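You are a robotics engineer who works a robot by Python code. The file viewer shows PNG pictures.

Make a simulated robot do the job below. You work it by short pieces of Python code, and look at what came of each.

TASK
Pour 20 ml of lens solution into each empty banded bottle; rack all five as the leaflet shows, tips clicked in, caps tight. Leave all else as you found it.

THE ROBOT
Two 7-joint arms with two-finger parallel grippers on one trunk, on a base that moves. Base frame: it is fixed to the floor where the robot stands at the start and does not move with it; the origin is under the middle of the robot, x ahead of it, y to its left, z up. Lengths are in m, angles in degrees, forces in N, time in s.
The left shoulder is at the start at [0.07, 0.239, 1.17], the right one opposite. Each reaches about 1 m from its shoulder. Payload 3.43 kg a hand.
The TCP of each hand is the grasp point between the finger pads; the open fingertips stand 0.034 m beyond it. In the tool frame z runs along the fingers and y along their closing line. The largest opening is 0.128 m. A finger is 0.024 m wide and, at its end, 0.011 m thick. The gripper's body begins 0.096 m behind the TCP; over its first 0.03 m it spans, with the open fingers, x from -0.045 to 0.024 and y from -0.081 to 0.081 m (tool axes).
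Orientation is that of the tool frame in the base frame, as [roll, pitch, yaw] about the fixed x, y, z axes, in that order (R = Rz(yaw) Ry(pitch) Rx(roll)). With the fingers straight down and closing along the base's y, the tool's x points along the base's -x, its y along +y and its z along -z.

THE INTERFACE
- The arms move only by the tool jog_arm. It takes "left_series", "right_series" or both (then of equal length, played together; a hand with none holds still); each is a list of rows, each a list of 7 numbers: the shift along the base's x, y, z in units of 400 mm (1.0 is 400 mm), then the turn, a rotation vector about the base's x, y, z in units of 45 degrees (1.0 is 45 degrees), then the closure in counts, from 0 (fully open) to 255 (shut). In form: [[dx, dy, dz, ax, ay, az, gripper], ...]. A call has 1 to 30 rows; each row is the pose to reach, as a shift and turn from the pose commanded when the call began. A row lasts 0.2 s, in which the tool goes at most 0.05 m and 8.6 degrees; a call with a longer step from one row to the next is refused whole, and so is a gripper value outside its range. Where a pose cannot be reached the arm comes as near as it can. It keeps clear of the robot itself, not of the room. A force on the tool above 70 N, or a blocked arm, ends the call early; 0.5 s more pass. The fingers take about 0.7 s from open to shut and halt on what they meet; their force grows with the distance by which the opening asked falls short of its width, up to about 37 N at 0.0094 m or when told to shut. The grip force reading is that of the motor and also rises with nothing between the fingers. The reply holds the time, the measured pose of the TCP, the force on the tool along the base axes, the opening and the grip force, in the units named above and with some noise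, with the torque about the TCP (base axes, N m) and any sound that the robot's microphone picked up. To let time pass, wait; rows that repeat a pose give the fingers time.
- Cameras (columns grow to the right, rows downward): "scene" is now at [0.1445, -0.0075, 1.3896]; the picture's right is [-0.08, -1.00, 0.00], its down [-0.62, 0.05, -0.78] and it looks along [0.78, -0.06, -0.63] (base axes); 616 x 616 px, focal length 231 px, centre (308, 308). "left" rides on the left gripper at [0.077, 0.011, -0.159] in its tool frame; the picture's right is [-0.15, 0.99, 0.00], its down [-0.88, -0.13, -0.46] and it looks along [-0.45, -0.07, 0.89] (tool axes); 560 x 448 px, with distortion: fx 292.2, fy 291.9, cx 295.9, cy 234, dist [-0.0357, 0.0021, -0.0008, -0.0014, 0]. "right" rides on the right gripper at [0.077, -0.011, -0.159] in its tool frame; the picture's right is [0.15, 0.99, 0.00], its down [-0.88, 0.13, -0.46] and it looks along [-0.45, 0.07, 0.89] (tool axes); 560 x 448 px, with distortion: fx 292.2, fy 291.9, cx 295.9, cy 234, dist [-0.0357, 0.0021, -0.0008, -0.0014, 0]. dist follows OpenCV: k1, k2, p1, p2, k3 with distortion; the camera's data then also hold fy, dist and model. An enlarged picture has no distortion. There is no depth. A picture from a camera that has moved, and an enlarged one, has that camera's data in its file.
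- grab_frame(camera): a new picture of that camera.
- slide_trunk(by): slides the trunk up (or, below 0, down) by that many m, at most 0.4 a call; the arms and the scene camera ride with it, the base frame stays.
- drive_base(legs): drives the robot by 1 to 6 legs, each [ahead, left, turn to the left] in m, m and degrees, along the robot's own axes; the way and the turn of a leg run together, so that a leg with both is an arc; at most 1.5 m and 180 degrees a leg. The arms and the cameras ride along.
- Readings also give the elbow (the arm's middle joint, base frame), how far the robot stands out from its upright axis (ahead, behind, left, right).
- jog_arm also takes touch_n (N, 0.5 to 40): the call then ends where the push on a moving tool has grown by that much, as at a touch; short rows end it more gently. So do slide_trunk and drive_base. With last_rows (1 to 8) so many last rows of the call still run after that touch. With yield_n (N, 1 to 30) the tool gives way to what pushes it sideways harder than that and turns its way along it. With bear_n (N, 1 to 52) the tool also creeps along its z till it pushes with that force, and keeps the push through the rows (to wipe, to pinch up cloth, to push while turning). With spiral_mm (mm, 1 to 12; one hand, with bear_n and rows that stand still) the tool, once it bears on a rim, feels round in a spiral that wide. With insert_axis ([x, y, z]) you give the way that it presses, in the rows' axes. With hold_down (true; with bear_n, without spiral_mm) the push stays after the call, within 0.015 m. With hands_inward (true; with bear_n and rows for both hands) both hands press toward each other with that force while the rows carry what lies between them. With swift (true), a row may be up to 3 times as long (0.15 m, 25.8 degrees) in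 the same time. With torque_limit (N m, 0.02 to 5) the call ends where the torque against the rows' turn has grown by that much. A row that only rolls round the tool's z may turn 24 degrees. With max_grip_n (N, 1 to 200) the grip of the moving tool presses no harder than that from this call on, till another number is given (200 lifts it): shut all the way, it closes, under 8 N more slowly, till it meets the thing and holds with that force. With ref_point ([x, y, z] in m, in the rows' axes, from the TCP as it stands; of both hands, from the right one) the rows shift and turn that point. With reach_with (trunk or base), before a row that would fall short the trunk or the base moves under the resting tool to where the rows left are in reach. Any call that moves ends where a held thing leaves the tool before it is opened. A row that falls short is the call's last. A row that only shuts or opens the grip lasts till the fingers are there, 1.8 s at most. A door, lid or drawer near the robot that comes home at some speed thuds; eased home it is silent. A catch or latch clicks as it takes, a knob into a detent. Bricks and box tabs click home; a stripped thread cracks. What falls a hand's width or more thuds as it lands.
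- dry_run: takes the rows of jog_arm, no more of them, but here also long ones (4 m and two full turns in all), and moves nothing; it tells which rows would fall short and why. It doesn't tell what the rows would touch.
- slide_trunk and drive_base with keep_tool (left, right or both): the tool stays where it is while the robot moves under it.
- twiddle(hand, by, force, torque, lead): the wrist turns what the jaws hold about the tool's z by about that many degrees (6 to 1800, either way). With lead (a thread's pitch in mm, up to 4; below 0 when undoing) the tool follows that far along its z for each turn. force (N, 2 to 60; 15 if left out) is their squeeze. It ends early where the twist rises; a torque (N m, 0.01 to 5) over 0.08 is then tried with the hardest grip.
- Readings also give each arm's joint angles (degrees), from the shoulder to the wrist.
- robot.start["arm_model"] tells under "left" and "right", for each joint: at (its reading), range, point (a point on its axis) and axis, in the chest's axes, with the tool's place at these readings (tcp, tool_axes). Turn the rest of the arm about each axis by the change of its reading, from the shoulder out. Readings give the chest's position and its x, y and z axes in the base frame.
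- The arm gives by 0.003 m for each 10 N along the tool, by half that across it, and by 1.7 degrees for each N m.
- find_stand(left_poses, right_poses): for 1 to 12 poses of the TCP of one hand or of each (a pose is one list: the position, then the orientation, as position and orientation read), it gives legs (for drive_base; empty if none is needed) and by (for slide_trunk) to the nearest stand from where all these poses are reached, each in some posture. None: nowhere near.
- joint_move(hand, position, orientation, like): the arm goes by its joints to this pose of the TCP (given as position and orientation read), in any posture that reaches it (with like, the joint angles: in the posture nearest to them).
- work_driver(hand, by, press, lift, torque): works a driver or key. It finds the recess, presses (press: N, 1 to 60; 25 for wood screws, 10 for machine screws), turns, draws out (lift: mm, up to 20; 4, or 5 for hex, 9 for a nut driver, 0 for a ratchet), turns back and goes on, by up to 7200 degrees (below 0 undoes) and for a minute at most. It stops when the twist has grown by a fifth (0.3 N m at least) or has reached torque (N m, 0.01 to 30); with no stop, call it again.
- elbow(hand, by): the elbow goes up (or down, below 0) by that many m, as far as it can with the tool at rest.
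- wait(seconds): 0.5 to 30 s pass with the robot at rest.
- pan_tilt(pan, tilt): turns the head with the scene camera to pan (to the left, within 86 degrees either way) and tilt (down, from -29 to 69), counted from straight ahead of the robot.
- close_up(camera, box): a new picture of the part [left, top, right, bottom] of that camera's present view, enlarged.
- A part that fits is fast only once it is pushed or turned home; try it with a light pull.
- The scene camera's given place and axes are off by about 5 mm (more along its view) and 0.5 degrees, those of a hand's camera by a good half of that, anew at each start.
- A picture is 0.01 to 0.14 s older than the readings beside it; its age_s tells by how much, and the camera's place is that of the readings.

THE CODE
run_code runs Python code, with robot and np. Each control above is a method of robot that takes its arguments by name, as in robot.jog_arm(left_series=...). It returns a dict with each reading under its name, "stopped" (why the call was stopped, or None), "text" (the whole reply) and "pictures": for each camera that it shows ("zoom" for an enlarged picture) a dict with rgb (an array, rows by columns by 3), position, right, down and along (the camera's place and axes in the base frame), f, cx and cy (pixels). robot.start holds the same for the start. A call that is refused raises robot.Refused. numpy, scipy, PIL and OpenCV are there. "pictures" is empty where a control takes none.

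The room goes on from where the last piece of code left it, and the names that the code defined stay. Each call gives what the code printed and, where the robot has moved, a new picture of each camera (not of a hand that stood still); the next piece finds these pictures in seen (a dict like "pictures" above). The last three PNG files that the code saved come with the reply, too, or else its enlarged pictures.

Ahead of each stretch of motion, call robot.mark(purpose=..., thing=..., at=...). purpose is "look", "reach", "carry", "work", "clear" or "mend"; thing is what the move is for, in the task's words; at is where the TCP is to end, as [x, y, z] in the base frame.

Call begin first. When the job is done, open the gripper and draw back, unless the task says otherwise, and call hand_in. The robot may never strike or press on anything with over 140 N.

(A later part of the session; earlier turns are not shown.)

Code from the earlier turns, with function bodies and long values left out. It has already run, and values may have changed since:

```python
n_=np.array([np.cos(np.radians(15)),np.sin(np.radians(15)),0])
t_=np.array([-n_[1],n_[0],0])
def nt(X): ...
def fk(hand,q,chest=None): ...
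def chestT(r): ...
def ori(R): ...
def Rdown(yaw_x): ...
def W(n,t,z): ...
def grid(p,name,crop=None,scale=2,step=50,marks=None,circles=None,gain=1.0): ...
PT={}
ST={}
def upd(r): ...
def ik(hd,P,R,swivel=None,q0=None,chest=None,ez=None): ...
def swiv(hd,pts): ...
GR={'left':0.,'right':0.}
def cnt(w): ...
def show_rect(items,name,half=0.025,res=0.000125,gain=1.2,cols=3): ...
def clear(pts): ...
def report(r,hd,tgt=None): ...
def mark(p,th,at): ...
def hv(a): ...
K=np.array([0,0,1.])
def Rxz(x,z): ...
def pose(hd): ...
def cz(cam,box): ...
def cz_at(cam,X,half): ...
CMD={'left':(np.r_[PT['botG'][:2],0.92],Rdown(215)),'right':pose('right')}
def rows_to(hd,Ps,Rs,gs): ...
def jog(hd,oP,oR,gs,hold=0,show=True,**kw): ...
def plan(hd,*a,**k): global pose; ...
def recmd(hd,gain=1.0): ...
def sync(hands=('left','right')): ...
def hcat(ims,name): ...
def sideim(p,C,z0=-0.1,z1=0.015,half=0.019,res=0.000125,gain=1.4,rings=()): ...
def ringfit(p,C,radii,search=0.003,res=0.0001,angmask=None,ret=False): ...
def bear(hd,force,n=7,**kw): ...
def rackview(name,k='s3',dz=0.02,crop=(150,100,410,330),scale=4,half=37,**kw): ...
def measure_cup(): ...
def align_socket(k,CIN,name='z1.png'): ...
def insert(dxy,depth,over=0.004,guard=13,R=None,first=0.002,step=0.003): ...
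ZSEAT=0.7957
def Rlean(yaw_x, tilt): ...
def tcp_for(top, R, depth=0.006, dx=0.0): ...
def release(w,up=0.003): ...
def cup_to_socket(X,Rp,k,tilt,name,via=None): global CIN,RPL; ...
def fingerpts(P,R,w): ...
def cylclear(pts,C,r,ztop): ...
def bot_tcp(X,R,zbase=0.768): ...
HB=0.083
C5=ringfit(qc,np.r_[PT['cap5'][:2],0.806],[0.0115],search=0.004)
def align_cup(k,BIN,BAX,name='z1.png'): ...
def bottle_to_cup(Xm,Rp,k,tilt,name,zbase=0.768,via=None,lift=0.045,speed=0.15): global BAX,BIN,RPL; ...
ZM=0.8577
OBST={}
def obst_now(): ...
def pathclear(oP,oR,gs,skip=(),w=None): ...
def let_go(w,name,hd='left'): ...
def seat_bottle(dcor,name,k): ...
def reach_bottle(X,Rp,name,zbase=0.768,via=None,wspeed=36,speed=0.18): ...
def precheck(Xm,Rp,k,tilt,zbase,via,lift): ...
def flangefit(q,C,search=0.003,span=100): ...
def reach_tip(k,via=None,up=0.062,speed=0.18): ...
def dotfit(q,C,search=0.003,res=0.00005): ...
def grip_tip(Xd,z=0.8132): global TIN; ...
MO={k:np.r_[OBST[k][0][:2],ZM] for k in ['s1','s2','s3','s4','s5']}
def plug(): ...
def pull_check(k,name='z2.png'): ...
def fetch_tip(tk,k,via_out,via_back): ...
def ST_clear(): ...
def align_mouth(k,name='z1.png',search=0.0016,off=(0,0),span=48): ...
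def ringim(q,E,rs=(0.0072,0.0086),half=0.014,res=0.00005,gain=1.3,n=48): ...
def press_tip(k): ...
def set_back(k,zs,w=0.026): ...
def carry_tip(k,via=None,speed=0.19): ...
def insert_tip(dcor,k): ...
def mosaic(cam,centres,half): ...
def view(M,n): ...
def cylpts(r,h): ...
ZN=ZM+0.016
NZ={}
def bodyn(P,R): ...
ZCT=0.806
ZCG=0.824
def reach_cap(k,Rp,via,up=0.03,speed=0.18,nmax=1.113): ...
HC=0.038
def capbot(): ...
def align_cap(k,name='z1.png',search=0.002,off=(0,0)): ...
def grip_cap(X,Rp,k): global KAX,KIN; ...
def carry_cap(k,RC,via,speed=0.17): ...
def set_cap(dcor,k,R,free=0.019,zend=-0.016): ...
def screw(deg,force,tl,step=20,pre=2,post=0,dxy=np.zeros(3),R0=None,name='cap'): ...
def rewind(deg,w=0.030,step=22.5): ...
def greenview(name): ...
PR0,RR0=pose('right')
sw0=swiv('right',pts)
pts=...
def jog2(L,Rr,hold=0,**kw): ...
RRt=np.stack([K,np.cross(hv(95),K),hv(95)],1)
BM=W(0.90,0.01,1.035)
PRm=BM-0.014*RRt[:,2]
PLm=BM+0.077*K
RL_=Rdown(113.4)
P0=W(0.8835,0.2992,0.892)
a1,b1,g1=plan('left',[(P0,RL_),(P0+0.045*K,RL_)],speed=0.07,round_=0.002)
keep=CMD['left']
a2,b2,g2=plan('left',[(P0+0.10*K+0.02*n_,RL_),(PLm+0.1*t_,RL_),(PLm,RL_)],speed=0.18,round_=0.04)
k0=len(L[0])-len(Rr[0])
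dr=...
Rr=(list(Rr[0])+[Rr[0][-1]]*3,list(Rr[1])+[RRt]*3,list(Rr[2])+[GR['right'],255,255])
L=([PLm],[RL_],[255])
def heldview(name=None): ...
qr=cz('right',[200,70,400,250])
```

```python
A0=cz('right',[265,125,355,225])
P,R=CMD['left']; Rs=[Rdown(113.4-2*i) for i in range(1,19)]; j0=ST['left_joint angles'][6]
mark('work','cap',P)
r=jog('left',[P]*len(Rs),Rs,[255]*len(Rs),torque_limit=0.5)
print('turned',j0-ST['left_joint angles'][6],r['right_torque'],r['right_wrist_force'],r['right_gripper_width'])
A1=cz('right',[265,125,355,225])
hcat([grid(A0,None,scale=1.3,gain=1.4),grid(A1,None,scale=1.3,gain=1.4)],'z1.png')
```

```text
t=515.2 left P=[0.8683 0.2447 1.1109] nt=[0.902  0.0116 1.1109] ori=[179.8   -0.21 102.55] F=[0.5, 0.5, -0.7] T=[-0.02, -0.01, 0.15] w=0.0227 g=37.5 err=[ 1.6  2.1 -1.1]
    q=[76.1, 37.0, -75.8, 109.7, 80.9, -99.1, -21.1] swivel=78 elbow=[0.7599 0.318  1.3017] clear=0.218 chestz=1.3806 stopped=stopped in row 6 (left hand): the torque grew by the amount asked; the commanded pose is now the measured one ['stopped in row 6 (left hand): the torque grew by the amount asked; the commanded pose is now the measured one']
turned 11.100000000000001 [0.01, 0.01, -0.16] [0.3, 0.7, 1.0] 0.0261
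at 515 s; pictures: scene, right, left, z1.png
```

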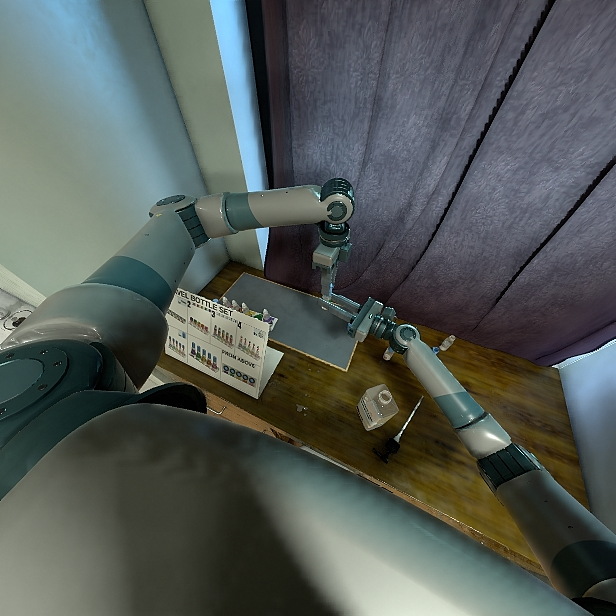

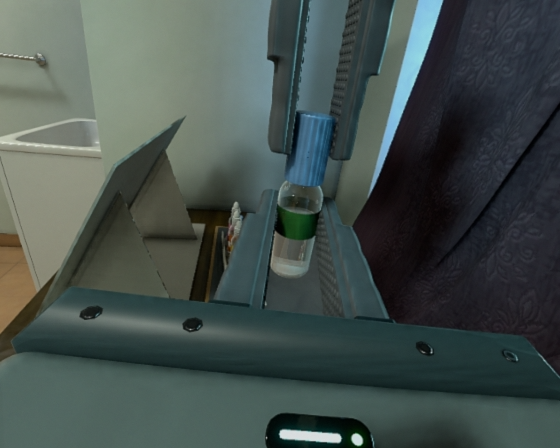

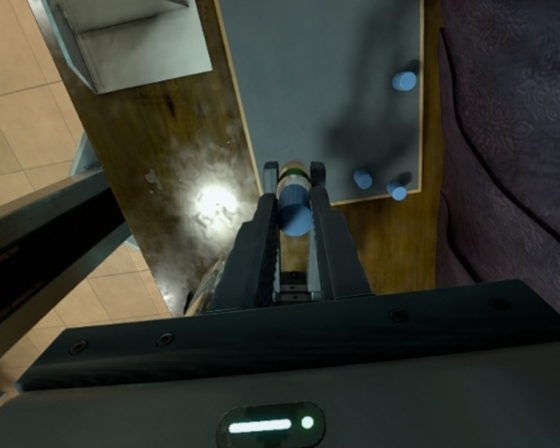

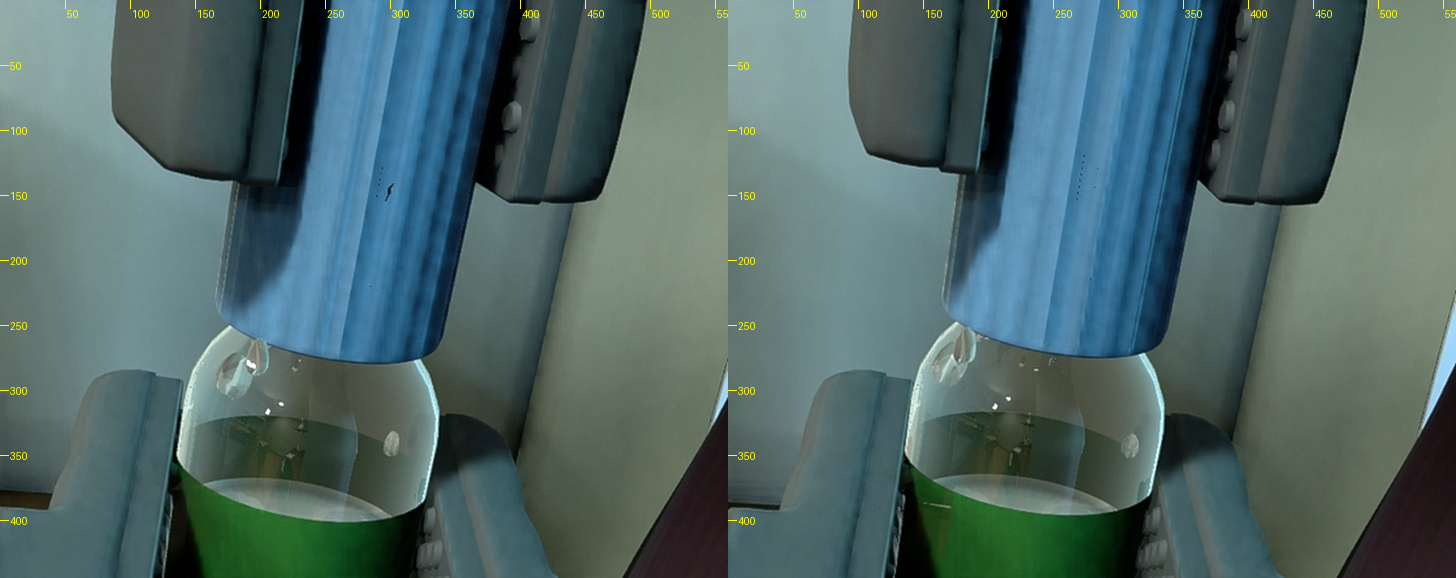

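```python
CMD['left']=pose('left'); Pl,Rl=CMD['left']; Pr,Rr_=CMD['right']
mark('clear','green bottle',PR0)
r=jog('right',[Pr,Pr],[Rr_]*2,[cnt(0.06)]*2,show=False)
RL_=Rdown(107); HB2=0.0335+HB
hover=W(0.8835,0.2995,ZSEAT+0.007+HB2)
L=plan('left',[(Pl+0.08*t_,Rl),(hover+0.05*n_+0.045*K,RL_),(hover+0.04*n_+0.012*K,RL_),(hover+0.012*K,RL_),(hover,RL_)],speed=0.16,round_=0.015)
Rr=plan('right',[(Pr-0.08*RRt[:,2],RRt),(PR0,RRt)],speed=0.15,grip=0)
pc=pathclear(L[0],L[1],L[2],w=0.023,skip=('s2',)); bc={kk:round(min(np.linalg.norm((a-MO[kk])[:2])-0.0274 if a[2]-HB2<0.88 else 1 for a in L[0]),4) for kk in ['s1','s3']}
print(len(L[0]),pc,bc); assert min(bc.values())>0.012
mark('carry','green bottle',hover-0.028*K)
r=jog2(L,Rr,hold=2); recmd('left',0.5)
q=cz('left',[235,125,355,221]); P,R=pose('left'); C=np.r_[MO['s2'][:2],ZSEAT]
a0=np.arctan2(-(q['position']-C)@n_,-(q['position']-C)@t_)
Ek=ringfit(q,C,[0.0142,0.0165],search=0.0018,angmask=lambda th:np.cos(th-a0)>np.cos(np.radians(70)))
B=P+R@np.array([KIN[0],KIN[1],HB2]); print(nt(Ek),nt(B),nt(Ek-B)*1000)
qr=cz_at('right',np.r_[MO['s2'][:2],0.81],37)
hcat([ringim(q,Ek,(0.0142,0.0165),half=0.022,res=0.0001,gain=1.5),ringim(q,B+0.002*K,(0.0137,),half=0.022,res=0.0001,gain=1.5),sideim(qr,np.r_[B[:2],ZSEAT],z0=-0.016,z1=0.028,half=0.022,res=0.0001,gain=1.5)],'z1.png')
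```

```text
16 {} {'s1': np.float64(0.019), 's3': np.float64(0.0189)}
t=519.9 left P=[0.7756 0.5173 0.9193] nt=[0.8831 0.299  0.9193] ori=[-179.82   -0.12  107.31] F=[0.7, -0.1, -0.7] T=[0.0, -0.01, 0.02] w=0.0227 g=36.8 err=[-0.3 -0.6  0.1]
    q=[55.9, 62.7, -77.4, 95.3, 72.7, -73.7, -53.6] swivel=94 elbow=[0.5971 0.4533 1.2619] clear=0.129 chestz=1.3817 stopped=None 
t=519.9 right P=[ 0.8425 -0.0973  1.0394] nt=[ 0.7887 -0.312   1.0394] ori=[-16.32 -89.68 -69.18] F=[-0.2, 0.1, 0.1] T=[-0.03, -0.02, -0.03] w=0.1279 g=0.1 err=[-0.9  0.1  1. ]
    q=[4.3, 47.4, -27.8, 107.5, 136.8, -48.8, 85.1] swivel=67 elbow=[ 0.4439 -0.695   1.0845] clear=0.638 chestz=1.3817 stopped=None 
[0.8836 0.2995 0.7957] [0.8825 0.2983 0.8028] [ 1.1  1.2 -7.1]
at 520 s; pictures: scene, right, left, z1.png
```

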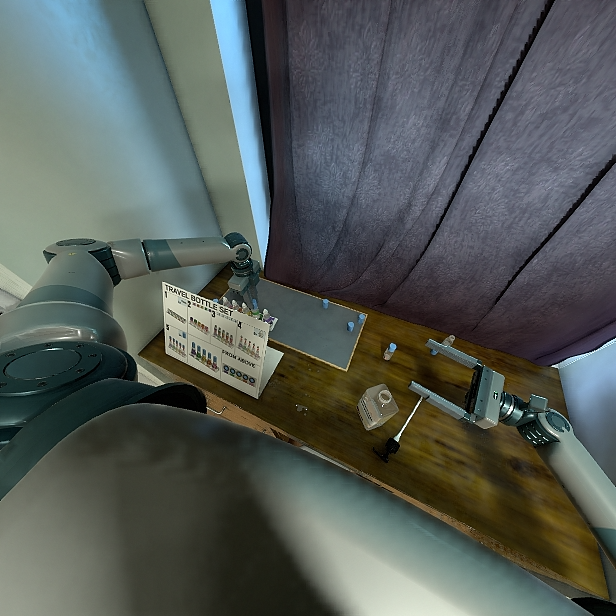

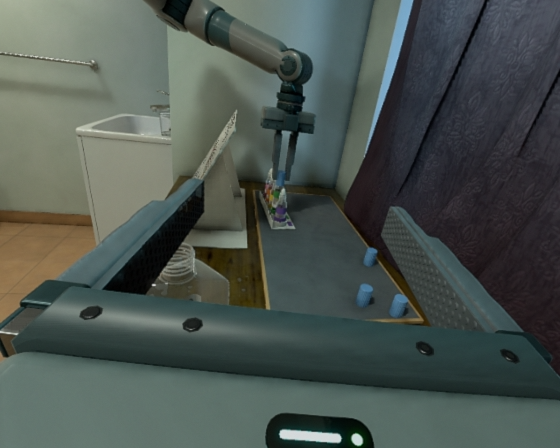

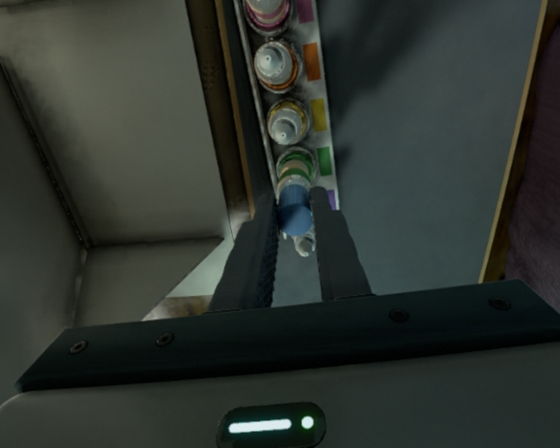

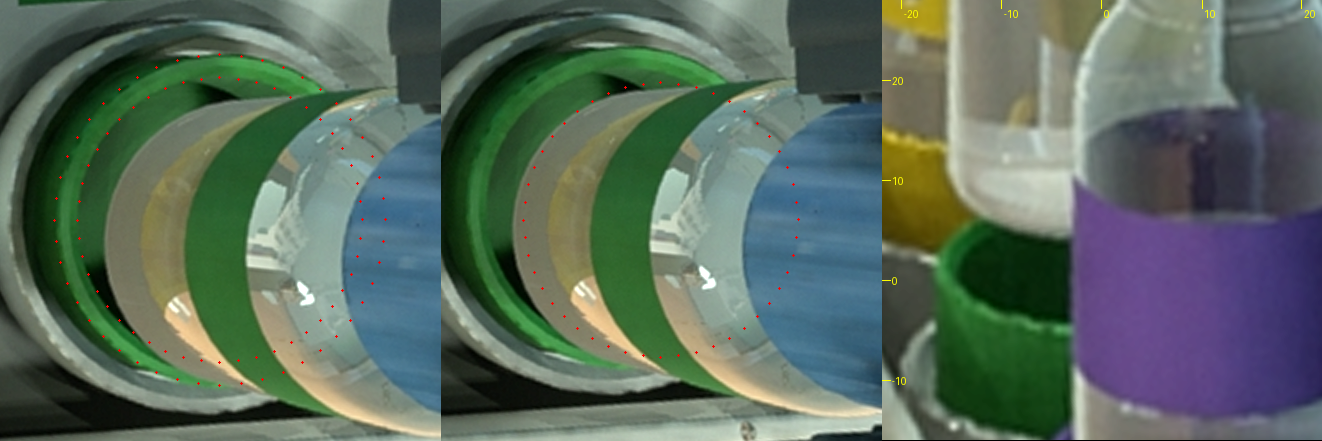

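```python
Pm=pose('left')[0]; Pc=Pm+0.0019*n_+0.0001*t_; depth=Pm[2]-0.8912
zs_=np.r_[0.001,np.linspace(0.004,depth+0.002,8),depth+0.002]
mark('carry','green bottle',Pc-depth*K)
r=jog('left',[Pc-z*K for z in zs_],[RL_]*len(zs_),[255]*len(zs_),touch_n=5)
print(pose('left')[0][2])
ZCAP=0.877
if pose('left')[0][2]<0.894:
    let_go(0.033,'green bottle'); OBST['s2']=(W(0.8835,0.2995,ZM),0.012,ZCAP)
    qr=rackview('z2.png','s2',dz=0.055,crop=(170,100,390,380),scale=3.5,half=37)
    items=[]
    for k in ['s3','s4','s5']:
        qq=cz_at('left',np.r_[MO[k][:2],ZN],37); D=dotfit(qq,np.r_[MO[k][:2],ZN],search=0.004); print(k,(nt(D)-nt(MO[k]))*1000); items.append((qq,D,[0.0022])); NZ[k]=D
    show_rect(items,'z3.png',half=0.012,res=0.0001,gain=1.0,cols=4)
    for yaw in (110,150,200,230,290):
        q,e,pts=ik('left',np.r_[PT['cap5'][:2],ZCG],Rdown(yaw),100); print(yaw,q.round(0),round(e,2),clear(pts))
```

```text
t=522.2 left P=[0.7769 0.5172 0.8908] nt=[0.8843 0.2985 0.8908] ori=[-179.92   -0.11  107.31] F=[-1.0, 0.1, 3.6] T=[0.02, 0.02, 0.02] w=0.0227 g=37.0 err=[-0.5 -0.7  1.6]
    q=[55.2, 61.2, -79.9, 92.5, 72.0, -70.4, -54.0] swivel=96 elbow=[0.6023 0.4465 1.2513] clear=0.107 chestz=1.3798 stopped=None 
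0.8908035517260291
s3 [ 2.2  0.9 16. ]
s4 [ 1.8  0.2 16. ]
s5 [ 6.  6. 16.]
110 [ 47.  59. -71.  53.  84. -62. -93.] 0.0 0.052
150 [ 47.  59. -71.  53.  84. -62. -53.] 0.0 0.052
200 [ 47.  59. -71.  53.  84. -62.  -3.] 0.0 0.052
230 [ 47.  59. -71.  53.  84. -62.  27.] 0.0 0.052
290 [ 47.  59. -71.  53. -96.  62. -93.] 0.0 0.052
at 523 s; pictures: scene, left, z2.png, z3.png
```

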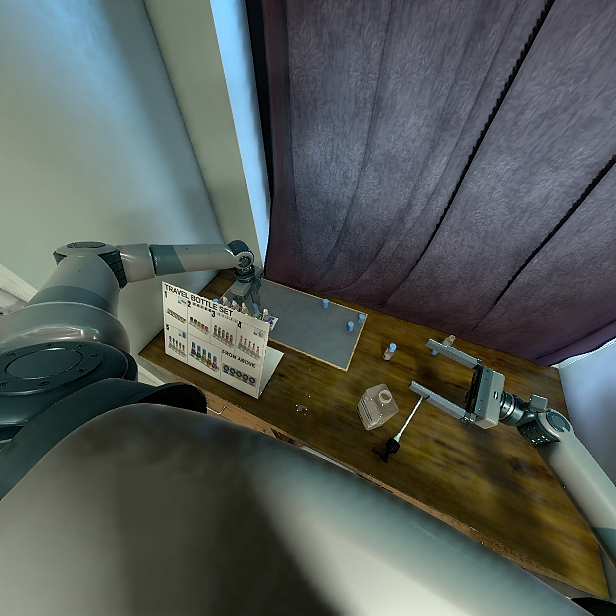

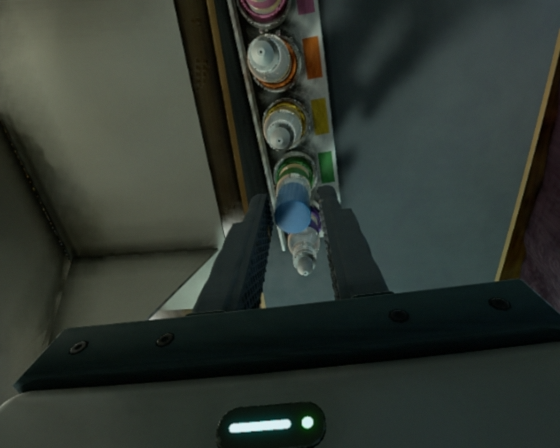

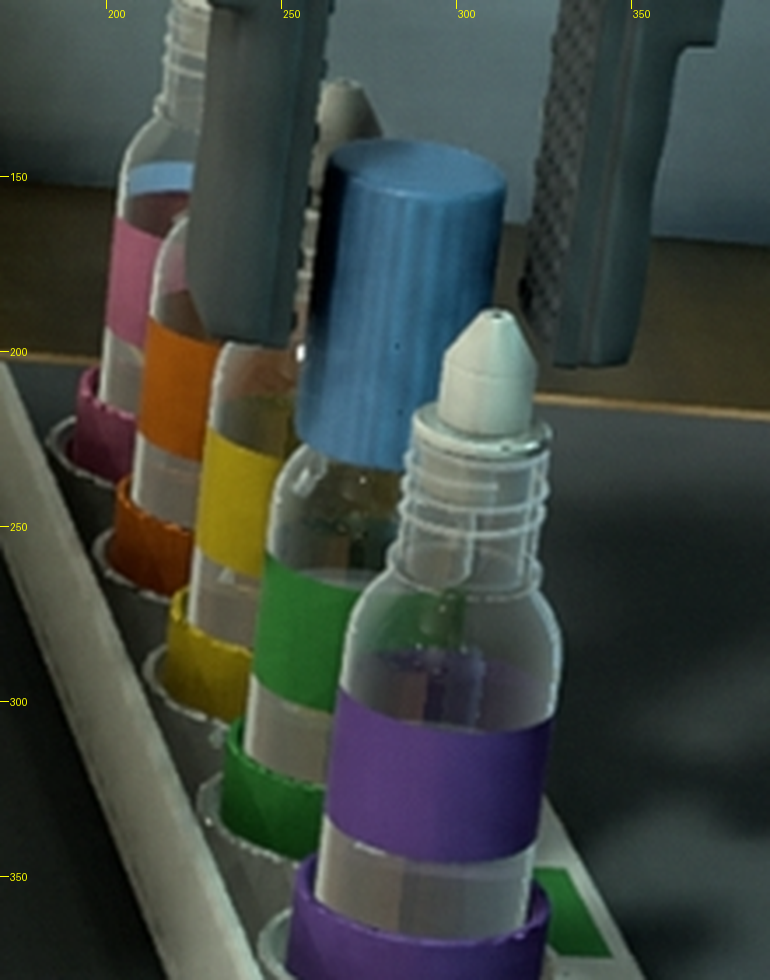

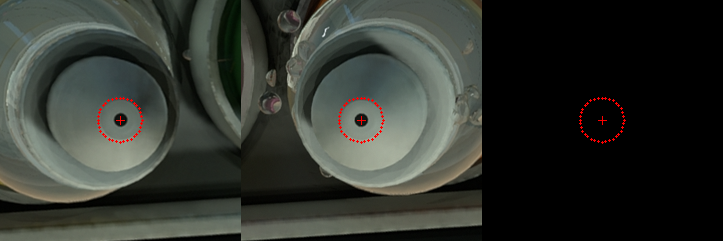

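```python
for k in ['s3','s4']: MO[k]=np.r_[(NZ[k]-0.0004*n_)[:2],ZM]; OBST[k]=(MO[k],0.006,ZN)
MO['s5']=W(0.8752,0.4372,ZM); MO['s1']=MO['s1']+0.0012*n_
def reach_cap(k,Rp,via,up=0.032,speed=0.18,nmax=1.113,wspeed=95,back=0.012,high=0.03):
    C=np.r_[PT[k][:2],ZCT]; tg=C-0.016*K-0.034*Rp[:,2]; hov=tg-0.022*Rp[:,2]; P=CMD['left'][0]
    wps=[(P+up*K,CMD['left'][1])]+via+[(hov+high*K-back*n_,Rp),(hov,Rp)]
    mark('reach','cap',tg)
    for ws in (wspeed,40):
        oP,oR,gs=plan('left',wps,speed=speed,wspeed=ws,grip=cnt(0.042),gspan=(0.4,0.8),round_=0.015)
        pc=pathclear(list(oP)+[tg],list(oR)+[Rp],list(gs)+[gs[-1]],skip=(k,)); bn=max(bodyn(a,b) for a,b in zip(list(oP)+[tg],list(oR)+[Rp])); print(len(oP),pc,'body n',round(bn,4))
        assert min([v[0] for v in pc.values()]+[1])>0.002 and bn<nmax
        try: r=jog('left',oP,oR,gs,hold=2); break
        except robot.Refused as e: print('refused',e)
    recmd('left',0.5)
    q=cz('left',[235,150,355,246]); X=ringfit(q,C,[0.0117],search=0.004); print('cap vs map',(nt(X)-nt(C))*1000)
    show_rect([(q,X,[0.0117])],'z1.png',half=0.02,res=0.0001,gain=1.0); return X
PT['cap5']=np.r_[C5[:2],0.806]
Rp=Rdown(280)
Xc=reach_cap('cap5',Rp,[(W(0.89,0.40,0.935),Rdown(195))],back=0.0,high=0.075)
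```

```text
15 {'s3': (0.0219, 3), 's5': (0.0242, 7), 's4': (0.0246, 7), 's2': (0.0031, 0)} body n 0.9789
refused row 3 steps farther than a row can; nothing moved
28 {'s3': (0.0212, 4), 's5': (0.0237, 16), 's4': (0.0237, 9), 's2': (0.0031, 0)} body n 0.9792
t=529.7 left P=[0.7211 0.7235 0.8487] nt=[0.8838 0.5122 0.8487] ori=[179.84  -0.3  -79.66] F=[-1.1, 0.3, -0.6] T=[-0.03, 0.03, 0.02] w=0.0424 g=0.0 err=[0.7 0.9 2.7]
    q=[46.8, 62.0, -68.6, 57.7, 83.0, -65.1, 79.5] swivel=98 elbow=[0.5809 0.4515 1.2329] clear=0.071 chestz=1.3802 stopped=None 
cap vs map [ 1.5 -0.5  0. ]
at 530 s; pictures: scene, right, left, z1.png
```

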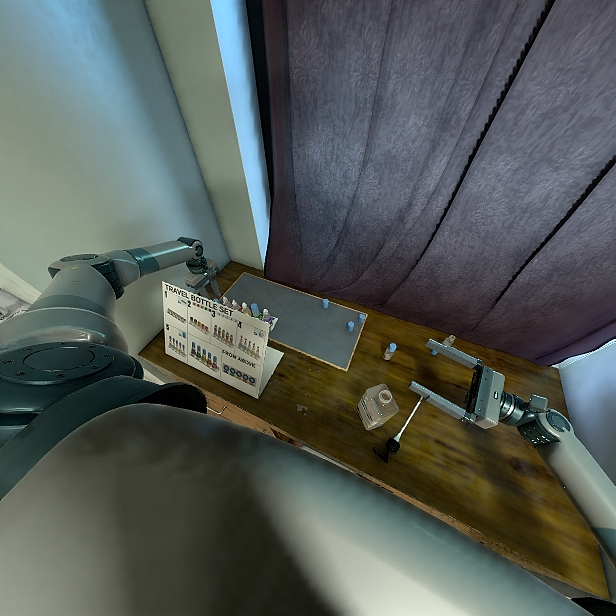

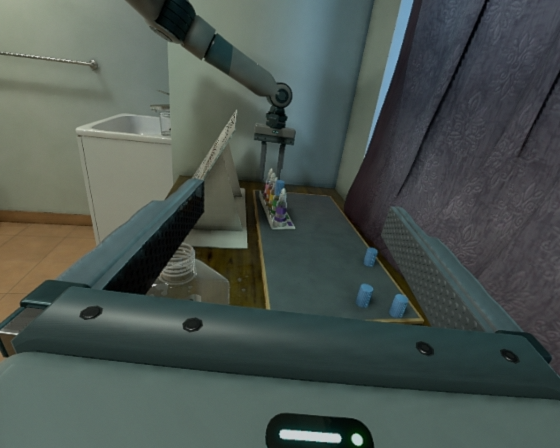

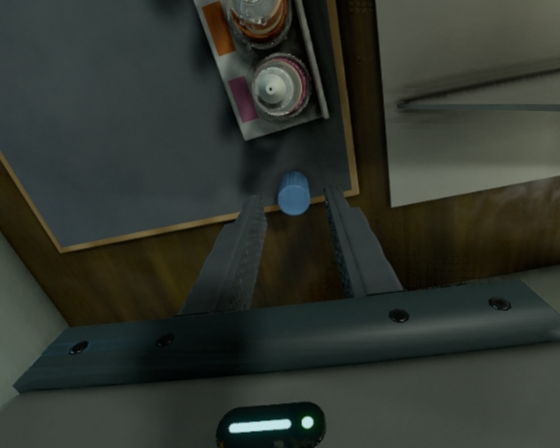

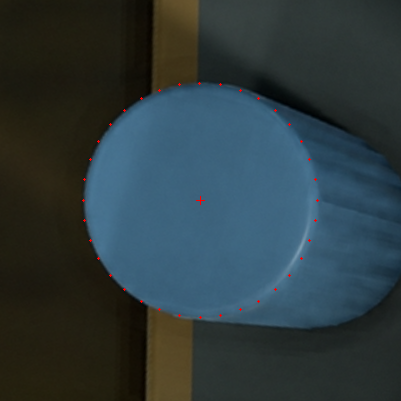

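```python
qq=cz_at('left',np.r_[MO['s5'][:2],ZN],37); D=dotfit(qq,np.r_[MO['s5'][:2],ZN],search=0.004); print('s5',(nt(D)-nt(MO['s5']))*1000)
assert np.linalg.norm((D-MO['s5'])[:2])<0.0035; MO['s5']=np.r_[((D*2+MO['s5'])/3)[:2],ZM]
def carry_cap(k,RC,via,speed=0.17,first=None,side=0.035):
    P,R0=CMD['left']; hover=np.r_[MO[k][:2],ZN+0.004+HC]-RC@KIN
    wps=[(P+(0.04*K-0.02*n_ if first is None else first),R0)]+via+([(hover+0.016*K+side*n_,RC)] if side else [])+[(hover+0.016*K,RC),(hover,RC)]
    oP,oR,gs=plan('left',wps,speed=speed,wspeed=40,round_=0.015)
    pc=pathclear(oP,oR,gs,w=0.024,skip=(k,)); bn=max(bodyn(a,b) for a,b in zip(oP,oR))
    bc=min(min((np.linalg.norm((a-C)[:2])-r_-0.012) if a[2]-0.056<zt+0.0005 else 1 for a in oP) for kk,(C,r_,zt) in OBST.items())
    print(len(oP),pc,'body n',round(bn,4),'cap clear',round(bc,4)); assert min([v[0] for v in pc.values()]+[bc])>0.006 and bn<1.118
    mark('carry','cap',hover-0.035*K)
    r=jog('left',oP,oR,gs,hold=2); recmd('left',0.5)
    return align_cap(k)
grip_cap(Xc,Rp,'cap5')
RC=Rdown(336)
d_=carry_cap('s5',RC,[(CMD['left'][0]+0.125*K-0.015*t_,Rdown(310))],first=0.03*K,side=0)
```

```text
s5 [ 1.5  0.  16. ]
t=531.6 left P=[0.7203 0.7224 0.8242] nt=[0.8828 0.5113 0.8242] ori=[179.88   0.19 -79.72] F=[-0.1, -0.4, 0.3] T=[0.01, -0.01, -0.02] w=0.0225 g=36.9 err=[-1.7 -0.2  0.2]
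    q=[45.4, 59.6, -68.4, 54.1, 82.5, -63.0, 78.2] swivel=98 elbow=[0.5879 0.4416 1.2183] clear=0.052 chestz=1.3802 stopped=None 
cap top in tool [ 0.6181 -0.2879 18.1851] [ 0.0033 -0.0022  1.    ]
11 {} body n 0.9683 cap clear 0.0447
t=534.4 left P=[0.7322 0.6477 0.9339] nt=[0.8749 0.4361 0.9339] ori=[179.92  -0.14 -24.24] F=[0.2, 0.1, 0.7] T=[-0.01, 0.0, -0.02] w=0.0225 g=37.2 err=[-0.3 -1.4  0. ]
    q=[48.1, 69.3, -65.2, 82.7, 77.9, -73.3, 153.5] swivel=94 elbow=[0.5487 0.4774 1.2729] clear=0.136 chestz=1.3822 stopped=None 
s5 flange vs map [-1.6  1.   1.2] flange-capbottom [ -1.    2.4 -18.8]
at 534 s; pictures: scene, left, z1.png
```

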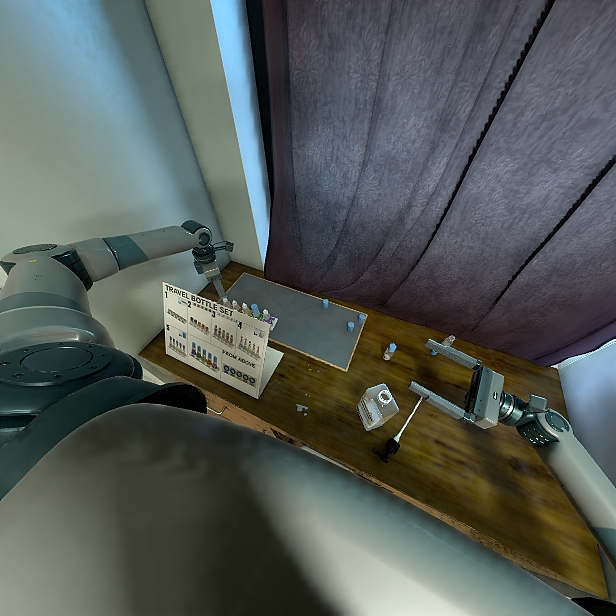

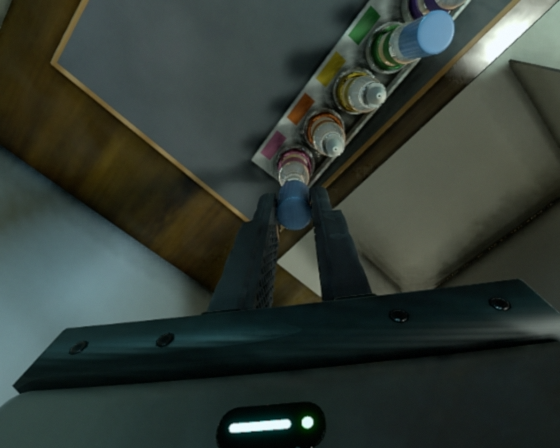

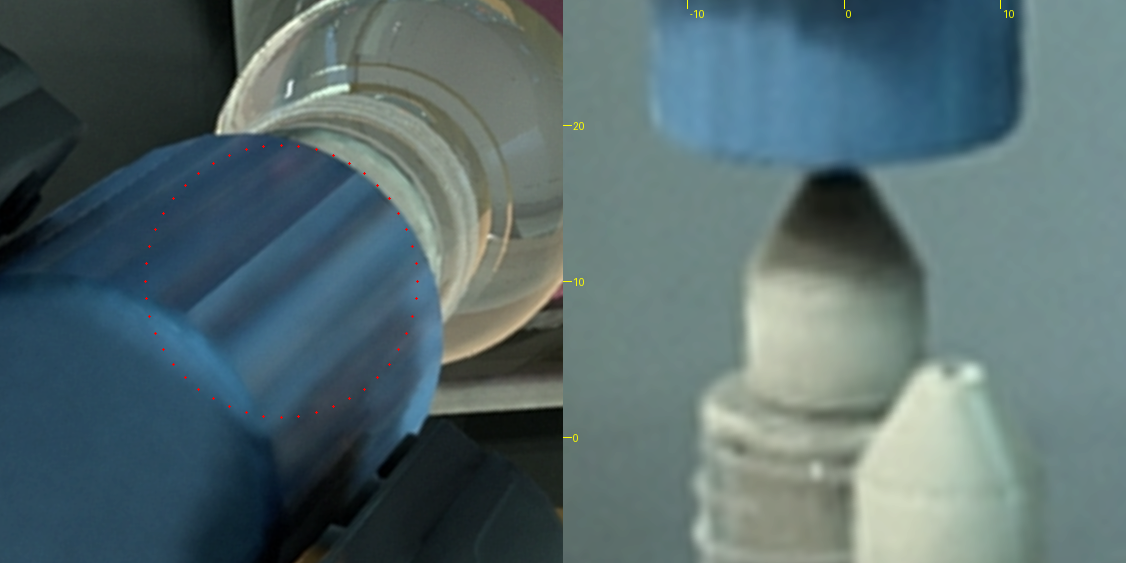

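```python
def set_cap(dcor,k,R):
    global TOT
    Pm=pose('left')[0]; Pc=np.r_[(Pm+dcor)[:2],Pm[2]]; h=capbot()[2]-ZM
    zs=np.r_[np.linspace(0.002,h+0.009,7),h+0.0115,h+0.014,h+0.016]
    mark('carry','cap',Pc-(h+0.013)*K)
    r=jog('left',[Pc-z*K for z in zs],[R]*len(zs),[255]*len(zs),touch_n=4)
    Pm=pose('left')[0]; CMD['left']=(np.r_[(Pc[:2]*0.7+Pm[:2]*0.3),Pm[2]-0.0005],R); TOT=0
    dep=ZM-capbot()[2]; print('cap bottom below mouth mm',round(dep*1000,1)); return dep
def yaw_of(R): return np.degrees(np.arctan2(R[1,0],R[0,0]))
def stroke(deg,force,tl,step,pre,AX):
    global TOT
    P,R=CMD['left']; y0=yaw_of(R); P1=np.r_[(AX-0.00008*force*n_)[:2],P[2]]; n=int(np.ceil(deg/step))
    Rs=[Rdown(y0)]*pre+[Rdown(y0-deg*i/n) for i in range(1,n+1)]; j0=ST['left_joint angles'][6]; ya=yaw_of(pose('left')[1])
    mark('work','cap',np.r_[AX[:2],pose('left')[0][2]-deg/360*0.004])
    r=jog('left',[P1]*len(Rs),Rs,[255]*len(Rs),bear_n=force,torque_limit=tl)
    Pm,Rm=pose('left'); F=np.array(r['left_wrist_force'])
    CMD['left']=(Pm,Rdown(yaw_of(Rm))) if r['stopped'] else (np.r_[P1[:2],Pm[2]-0.00045*max(0,F[2])],Rs[-1])
    dj=j0-ST['left_joint angles'][6]; dy=(ya-yaw_of(Rm)-dj+180)%360-180+dj; TOT+=dy
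    print('   turned',round(dy,1),'total',round(TOT,1),'cap below mouth',round((ZM-capbot()[2])*1000,1),'Tz',r['left_torque'][2],'Fz',F[2],'off axis',nt(Pm-AX)[:2]*1000); return r
def rewind(deg,AX,w=0.030,step=23.5):
    P,R=CMD['left']; Pm=pose('left')[0]; Q=np.r_[AX[:2],Pm[2]+0.0006]; n=int(np.ceil(deg/step)); y0=yaw_of(R); R=Rdown(y0)
    Rs=[Rdown(y0+deg*i/n) for i in range(1,n+1)]
    mark('work','cap',Q)
    return jog('left',[Q,Q]+[Q]*n+[Q,Q],[R]*2+Rs+[Rs[-1]]*2,[255,cnt(w)]+[cnt(w)]*n+[cnt(w),255],max_grip_n=200)
dep=set_cap(0.0002*n_+0.0013*t_,'s5',RC)
if dep>0.0105:
    AX=CMD['left'][0].copy()
    r=stroke(310,15,0.15,23.9,1,AX)
qr=rackview('z2.png','s5',dz=0.07,crop=(200,140,360,300),scale=5,half=37)
```

```text
t=536.3 left P=[0.7332 0.6509 0.9138] nt=[0.8767 0.439  0.9138] ori=[179.82   0.23 -23.95] F=[0.0, 0.4, 1.6] T=[-0.07, 0.05, 0.01] w=0.0225 g=37.1 err=[ 1.1  1.9 15.9]
    q=[47.0, 67.6, -65.3, 80.1, 77.1, -72.2, 152.9] swivel=94 elbow=[0.555  0.4719 1.2622] clear=0.12 chestz=1.3822 stopped=stopped in row 7 (left hand): the force on the tool changed by as much as was asked; the commanded pose now lies on the row's line, as far along as the tool got ["stopped in row 7 (left hand): the force on the tool changed by as much as was asked; the commanded pose now lies on the row's line, as far along as the tool got"]
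cap bottom below mouth mm 0.1
at 536 s; pictures: scene, right, left, z2.png
```

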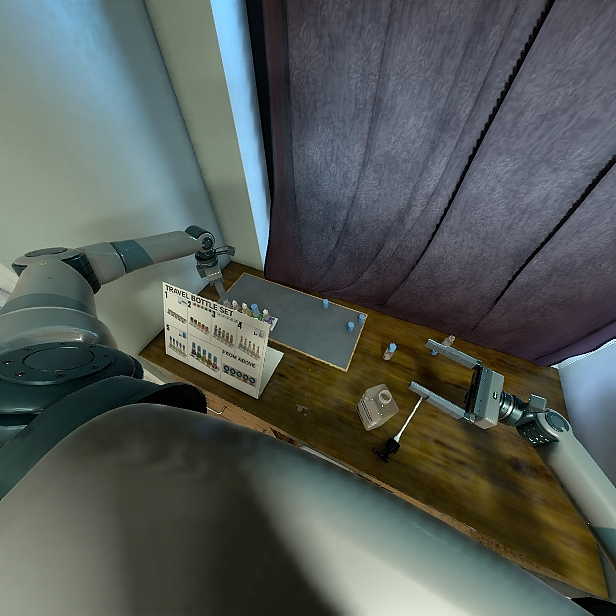

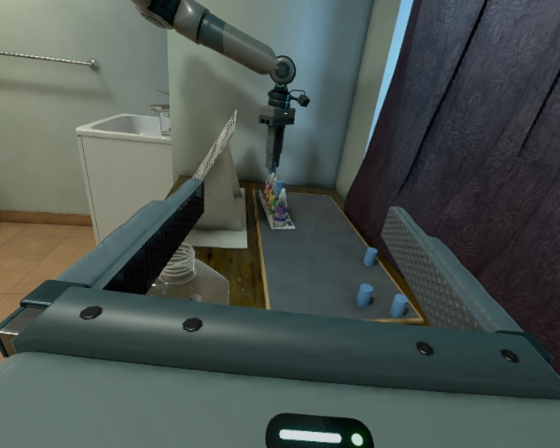

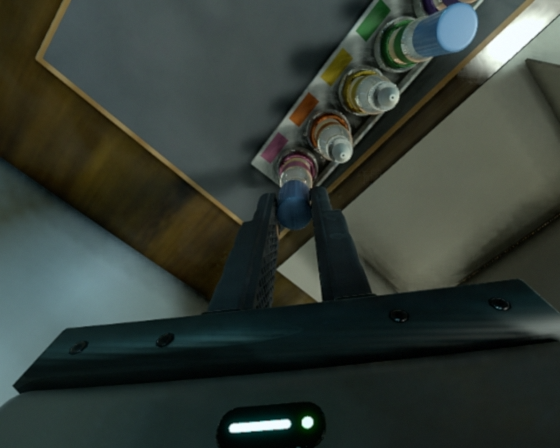

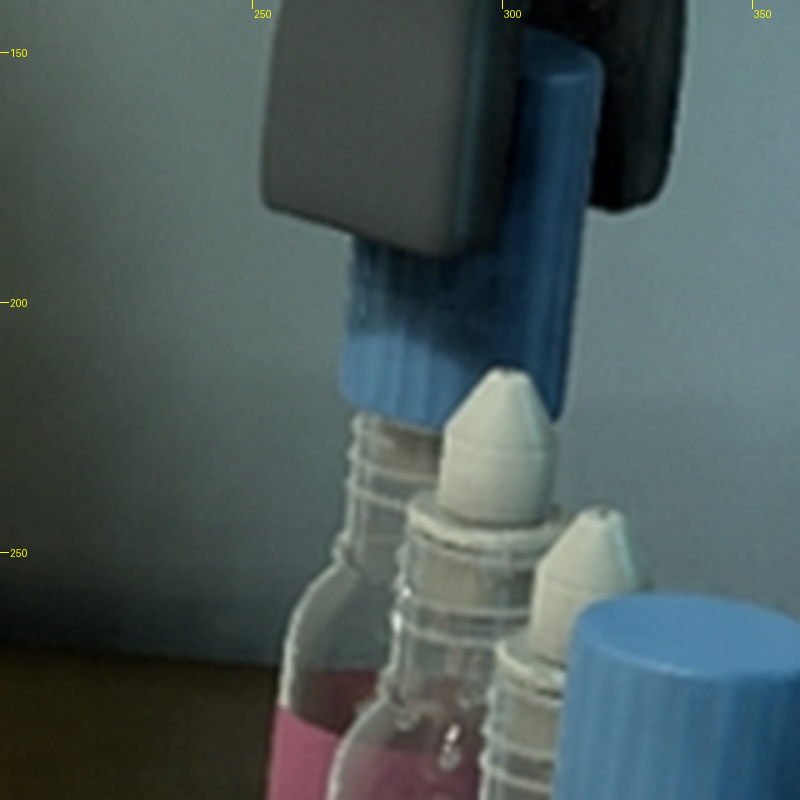

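```python
Pm=pose('left')[0]; CMD['left']=(np.r_[(Pm*0.5+0.5*W(0.8751,0.4374,0))[:2],Pm[2]],RC)
Pc=W(0.8749,0.4372,Pm[2]); zs_=[-0.0012,-0.001,0.001,0.004,0.007,0.0095,0.012,0.014,0.016]
mark('mend','cap',Pc-0.013*K)
r=jog('left',[Pc-z*K for z in zs_],[RC]*len(zs_),[255]*len(zs_),touch_n=5)
Pm=pose('left')[0]; CMD['left']=(np.r_[(Pc[:2]*0.6+Pm[:2]*0.4),Pm[2]-0.0005],RC); TOT=0
dep=ZM-capbot()[2]; print('cap bottom below mouth mm',round(dep*1000,1))
if dep>0.0105:
    AX=CMD['left'][0].copy()
    r=stroke(310,15,0.15,23.9,1,AX)
qr=rackview('z2.png','s5',dz=0.07,crop=(200,140,360,300),scale=5,half=37)
```

```text
t=538.4 left P=[0.7323 0.6475 0.9005] nt=[0.875  0.4359 0.9005] ori=[-179.91    0.32  -23.88] F=[-0.7, -0.2, 4.2] T=[0.02, 0.07, 0.0] w=0.0225 g=37.0 err=[ 0.4 -1.2  2.7]
    q=[45.9, 66.8, -65.4, 79.4, 76.4, -70.9, 153.1] swivel=95 elbow=[0.5553 0.4693 1.2562] clear=0.109 chestz=1.3824 stopped=None 
cap bottom below mouth mm 13.4
t=543.0 left P=[0.7322 0.647  0.8971] nt=[0.8747 0.4355 0.8971] ori=[-179.82    0.09   26.11] F=[-0.3, -0.2, 13.8] T=[-0.07, 0.05, 0.02] w=0.0225 g=36.8 err=[ 1.2 -0.9 -2.9]
    q=[49.0, 67.1, -70.7, 78.8, 78.3, -68.7, -157.0] swivel=98 elbow=[0.5589 0.4687 1.2638] clear=0.108 chestz=1.3825 stopped=None 
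   turned 310.0 total 310.0 cap below mouth 16.8 Tz 0.02 Fz 13.8 off axis [-0.3 -1.2]
at 543 s; pictures: scene, right, left, z2.png
```

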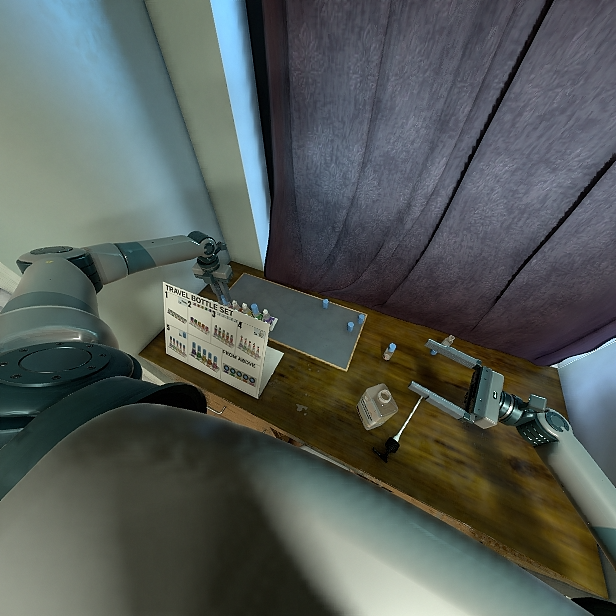

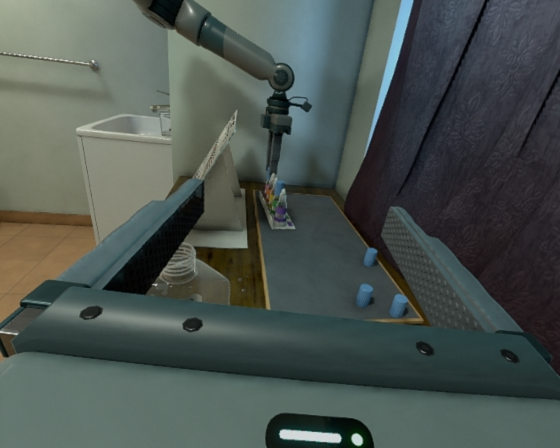

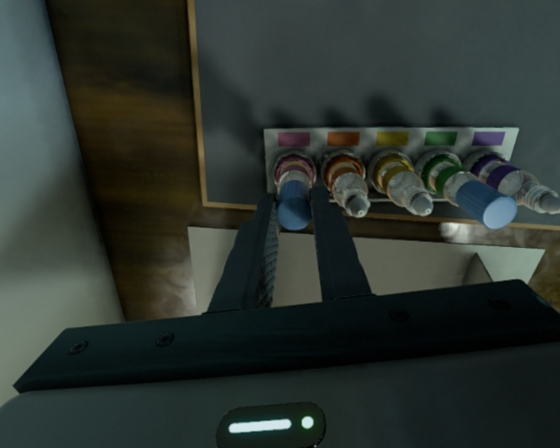

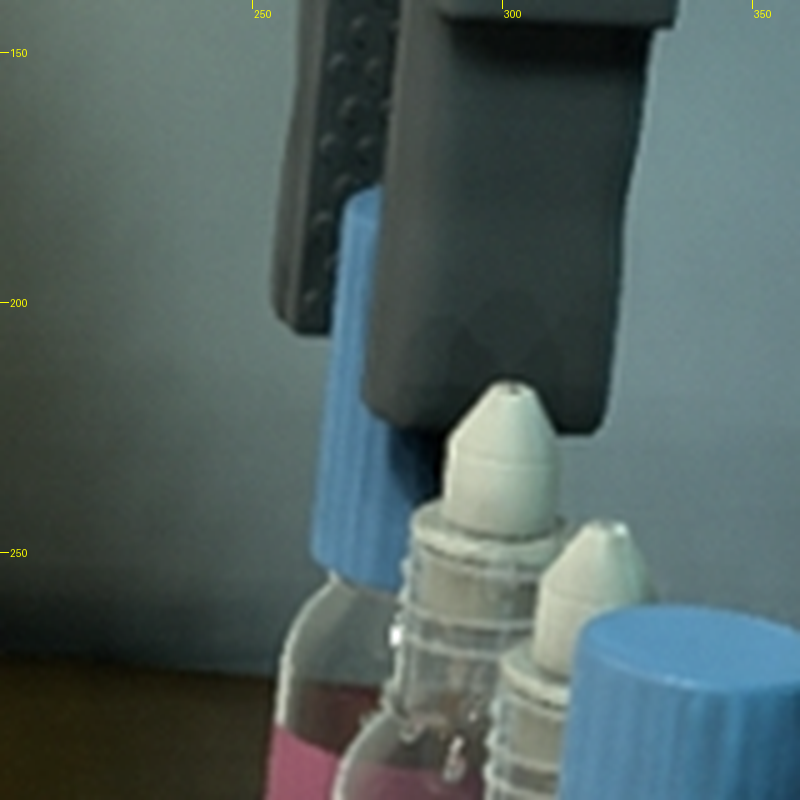

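```python
AX=W(0.8748,0.4362,0.897)
def finish(AX,k):
    r=rewind(305,AX)
    r=stroke(505-TOT,16,0.12,23.9,1,AX)
    if not r['stopped']: r=stroke(84,45,0.2,7,2,AX)
    return r
r=finish(AX,'s5')
qr=rackview('z2.png','s5',dz=0.07,crop=(200,140,360,300),scale=5,half=37)
```

```text
t=547.4 left P=[0.7317 0.6482 0.8953] nt=[0.8745 0.4367 0.8953] ori=[-179.88    0.    -28.87] F=[-0.7, 0.2, -0.5] T=[-0.04, 0.02, 0.01] w=0.0225 g=36.9 err=[-0.4  0.4 -2.4]
    q=[38.9, 65.3, -54.8, 79.2, 73.0, -74.0, 146.8] swivel=90 elbow=[0.5488 0.4661 1.2364] clear=0.102 chestz=1.3826 stopped=None 
t=550.5 left P=[0.7331 0.6473 0.8925] nt=[0.8757 0.4355 0.8925] ori=[179.93   0.38 136.18] F=[0.6, -0.2, 15.4] T=[-0.06, -0.13, 0.03] w=0.0225 g=36.7 err=[ 2.3 -0.1 -5.1]
    q=[43.1, 66.0, -61.9, 78.2, 75.8, -70.9, -48.2] swivel=93 elbow=[0.5534 0.4657 1.246 ] clear=0.1 chestz=1.3806 stopped=None 
   turned 195.0 total 505.0 cap below mouth 21.3 Tz 0.03 Fz 15.4 off axis [ 0.9 -0.7]
t=553.6 left P=[0.734  0.6498 0.8927] nt=[0.8772 0.4377 0.8927] ori=[179.98   0.7   87.49] F=[-2.7, -3.6, 8.7] T=[-0.34, 0.3, 0.0] w=0.0225 g=36.9 err=[5.4 3.  7.1]
    q=[44.3, 65.9, -63.1, 77.6, 76.8, -71.1, -97.3] swivel=94 elbow=[0.5576 0.4662 1.2463] clear=0.102 chestz=1.38 stopped=stopped in row 10 (left hand): the torque grew by the amount asked; the commanded pose is now the measured one ['stopped in row 10 (left hand): the torque grew by the amount asked; the commanded pose is now the measured one']
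   turned 48.7 total 553.6 cap below mouth 21.2 Tz 0.0 Fz 8.7 off axis [2.4 1.5]
at 554 s; pictures: scene, right, left, z2.png
```

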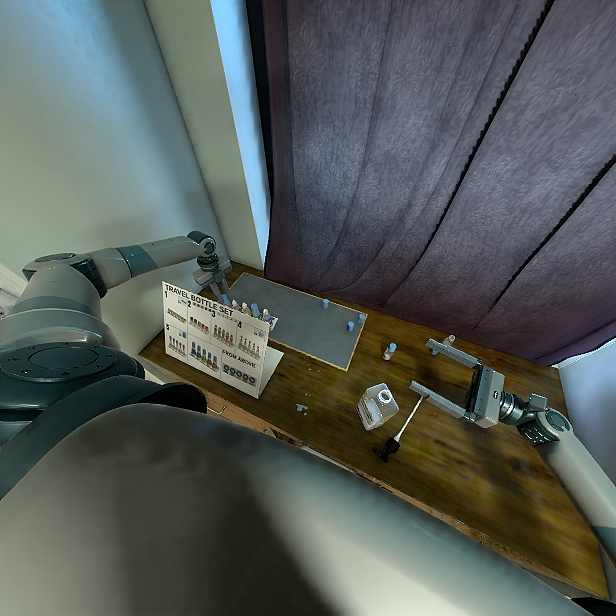

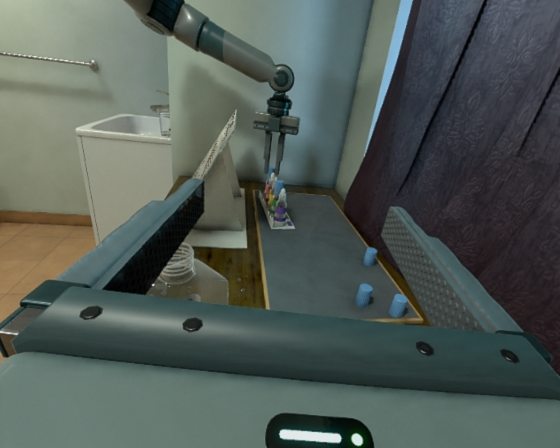

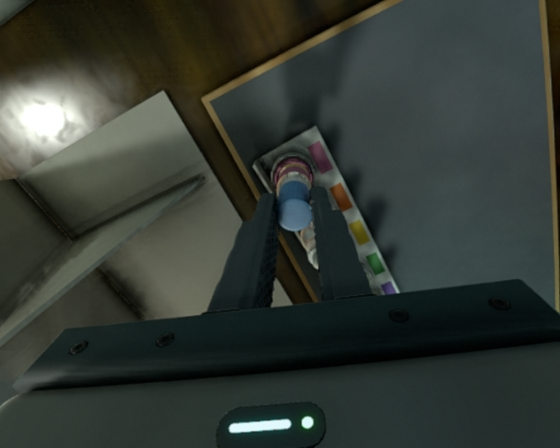

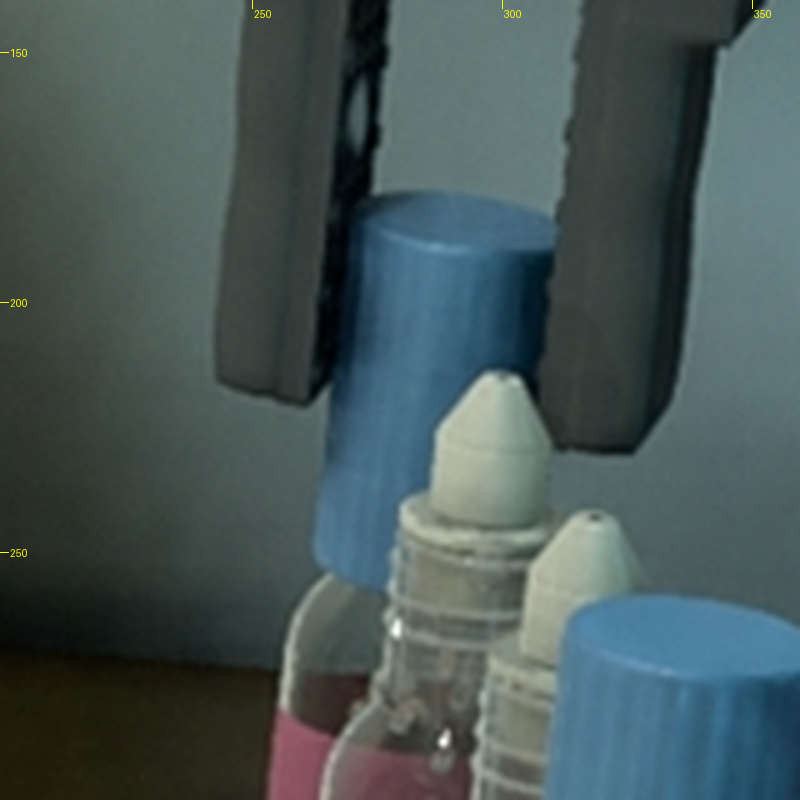

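```python
def cap_done(k,AX):
    P,R=CMD['left']; Pm=pose('left')[0]; Q=np.r_[AX[:2],Pm[2]+0.0008]; R=Rdown(yaw_of(R))
    mark('clear','cap',Q+0.03*K)
    jog('left',[Q,Q],[R]*2,[255,cnt(0.032)],show=False); OBST[k]=(np.r_[AX[:2],ZM],0.012,ZCAP)
cap_done('s5',AX)
Rp=Rdown(228)
Xc=reach_cap('cap3',Rp,[(W(0.94,0.2,0.93),Rdown(160))],wspeed=40,up=0.036)
qr=rackview('z2.png','s3',dz=0.055,crop=(170,100,390,380),scale=3.5,half=37)
```

```text
22 {'cap4': (0.0164, 22), 's1': (0.0222, 8), 's3': (0.022, 4), 's5': (0.004, 0), 's4': (0.0219, 3), 's2': (0.0188, 6)} body n 1.084
t=561.2 left P=[0.9867 0.1894 0.8402] nt=[ 1.002  -0.0725  0.8402] ori=[ 179.39   -0.04 -132.  ] F=[-0.5, -0.6, -0.1] T=[0.0, 0.01, -0.02] w=0.0415 g=0.0 err=[ 0.2 -1.2 -5.8]
    q=[48.2, 10.3, -57.0, 63.1, 43.5, -89.0, 74.6] swivel=50 elbow=[0.7343 0.1335 1.1122] clear=0.03 chestz=1.3821 stopped=None 
cap vs map [-0.3 -1.3  0. ]
at 561 s; pictures: scene, right, left, z1.png, z2.png
```

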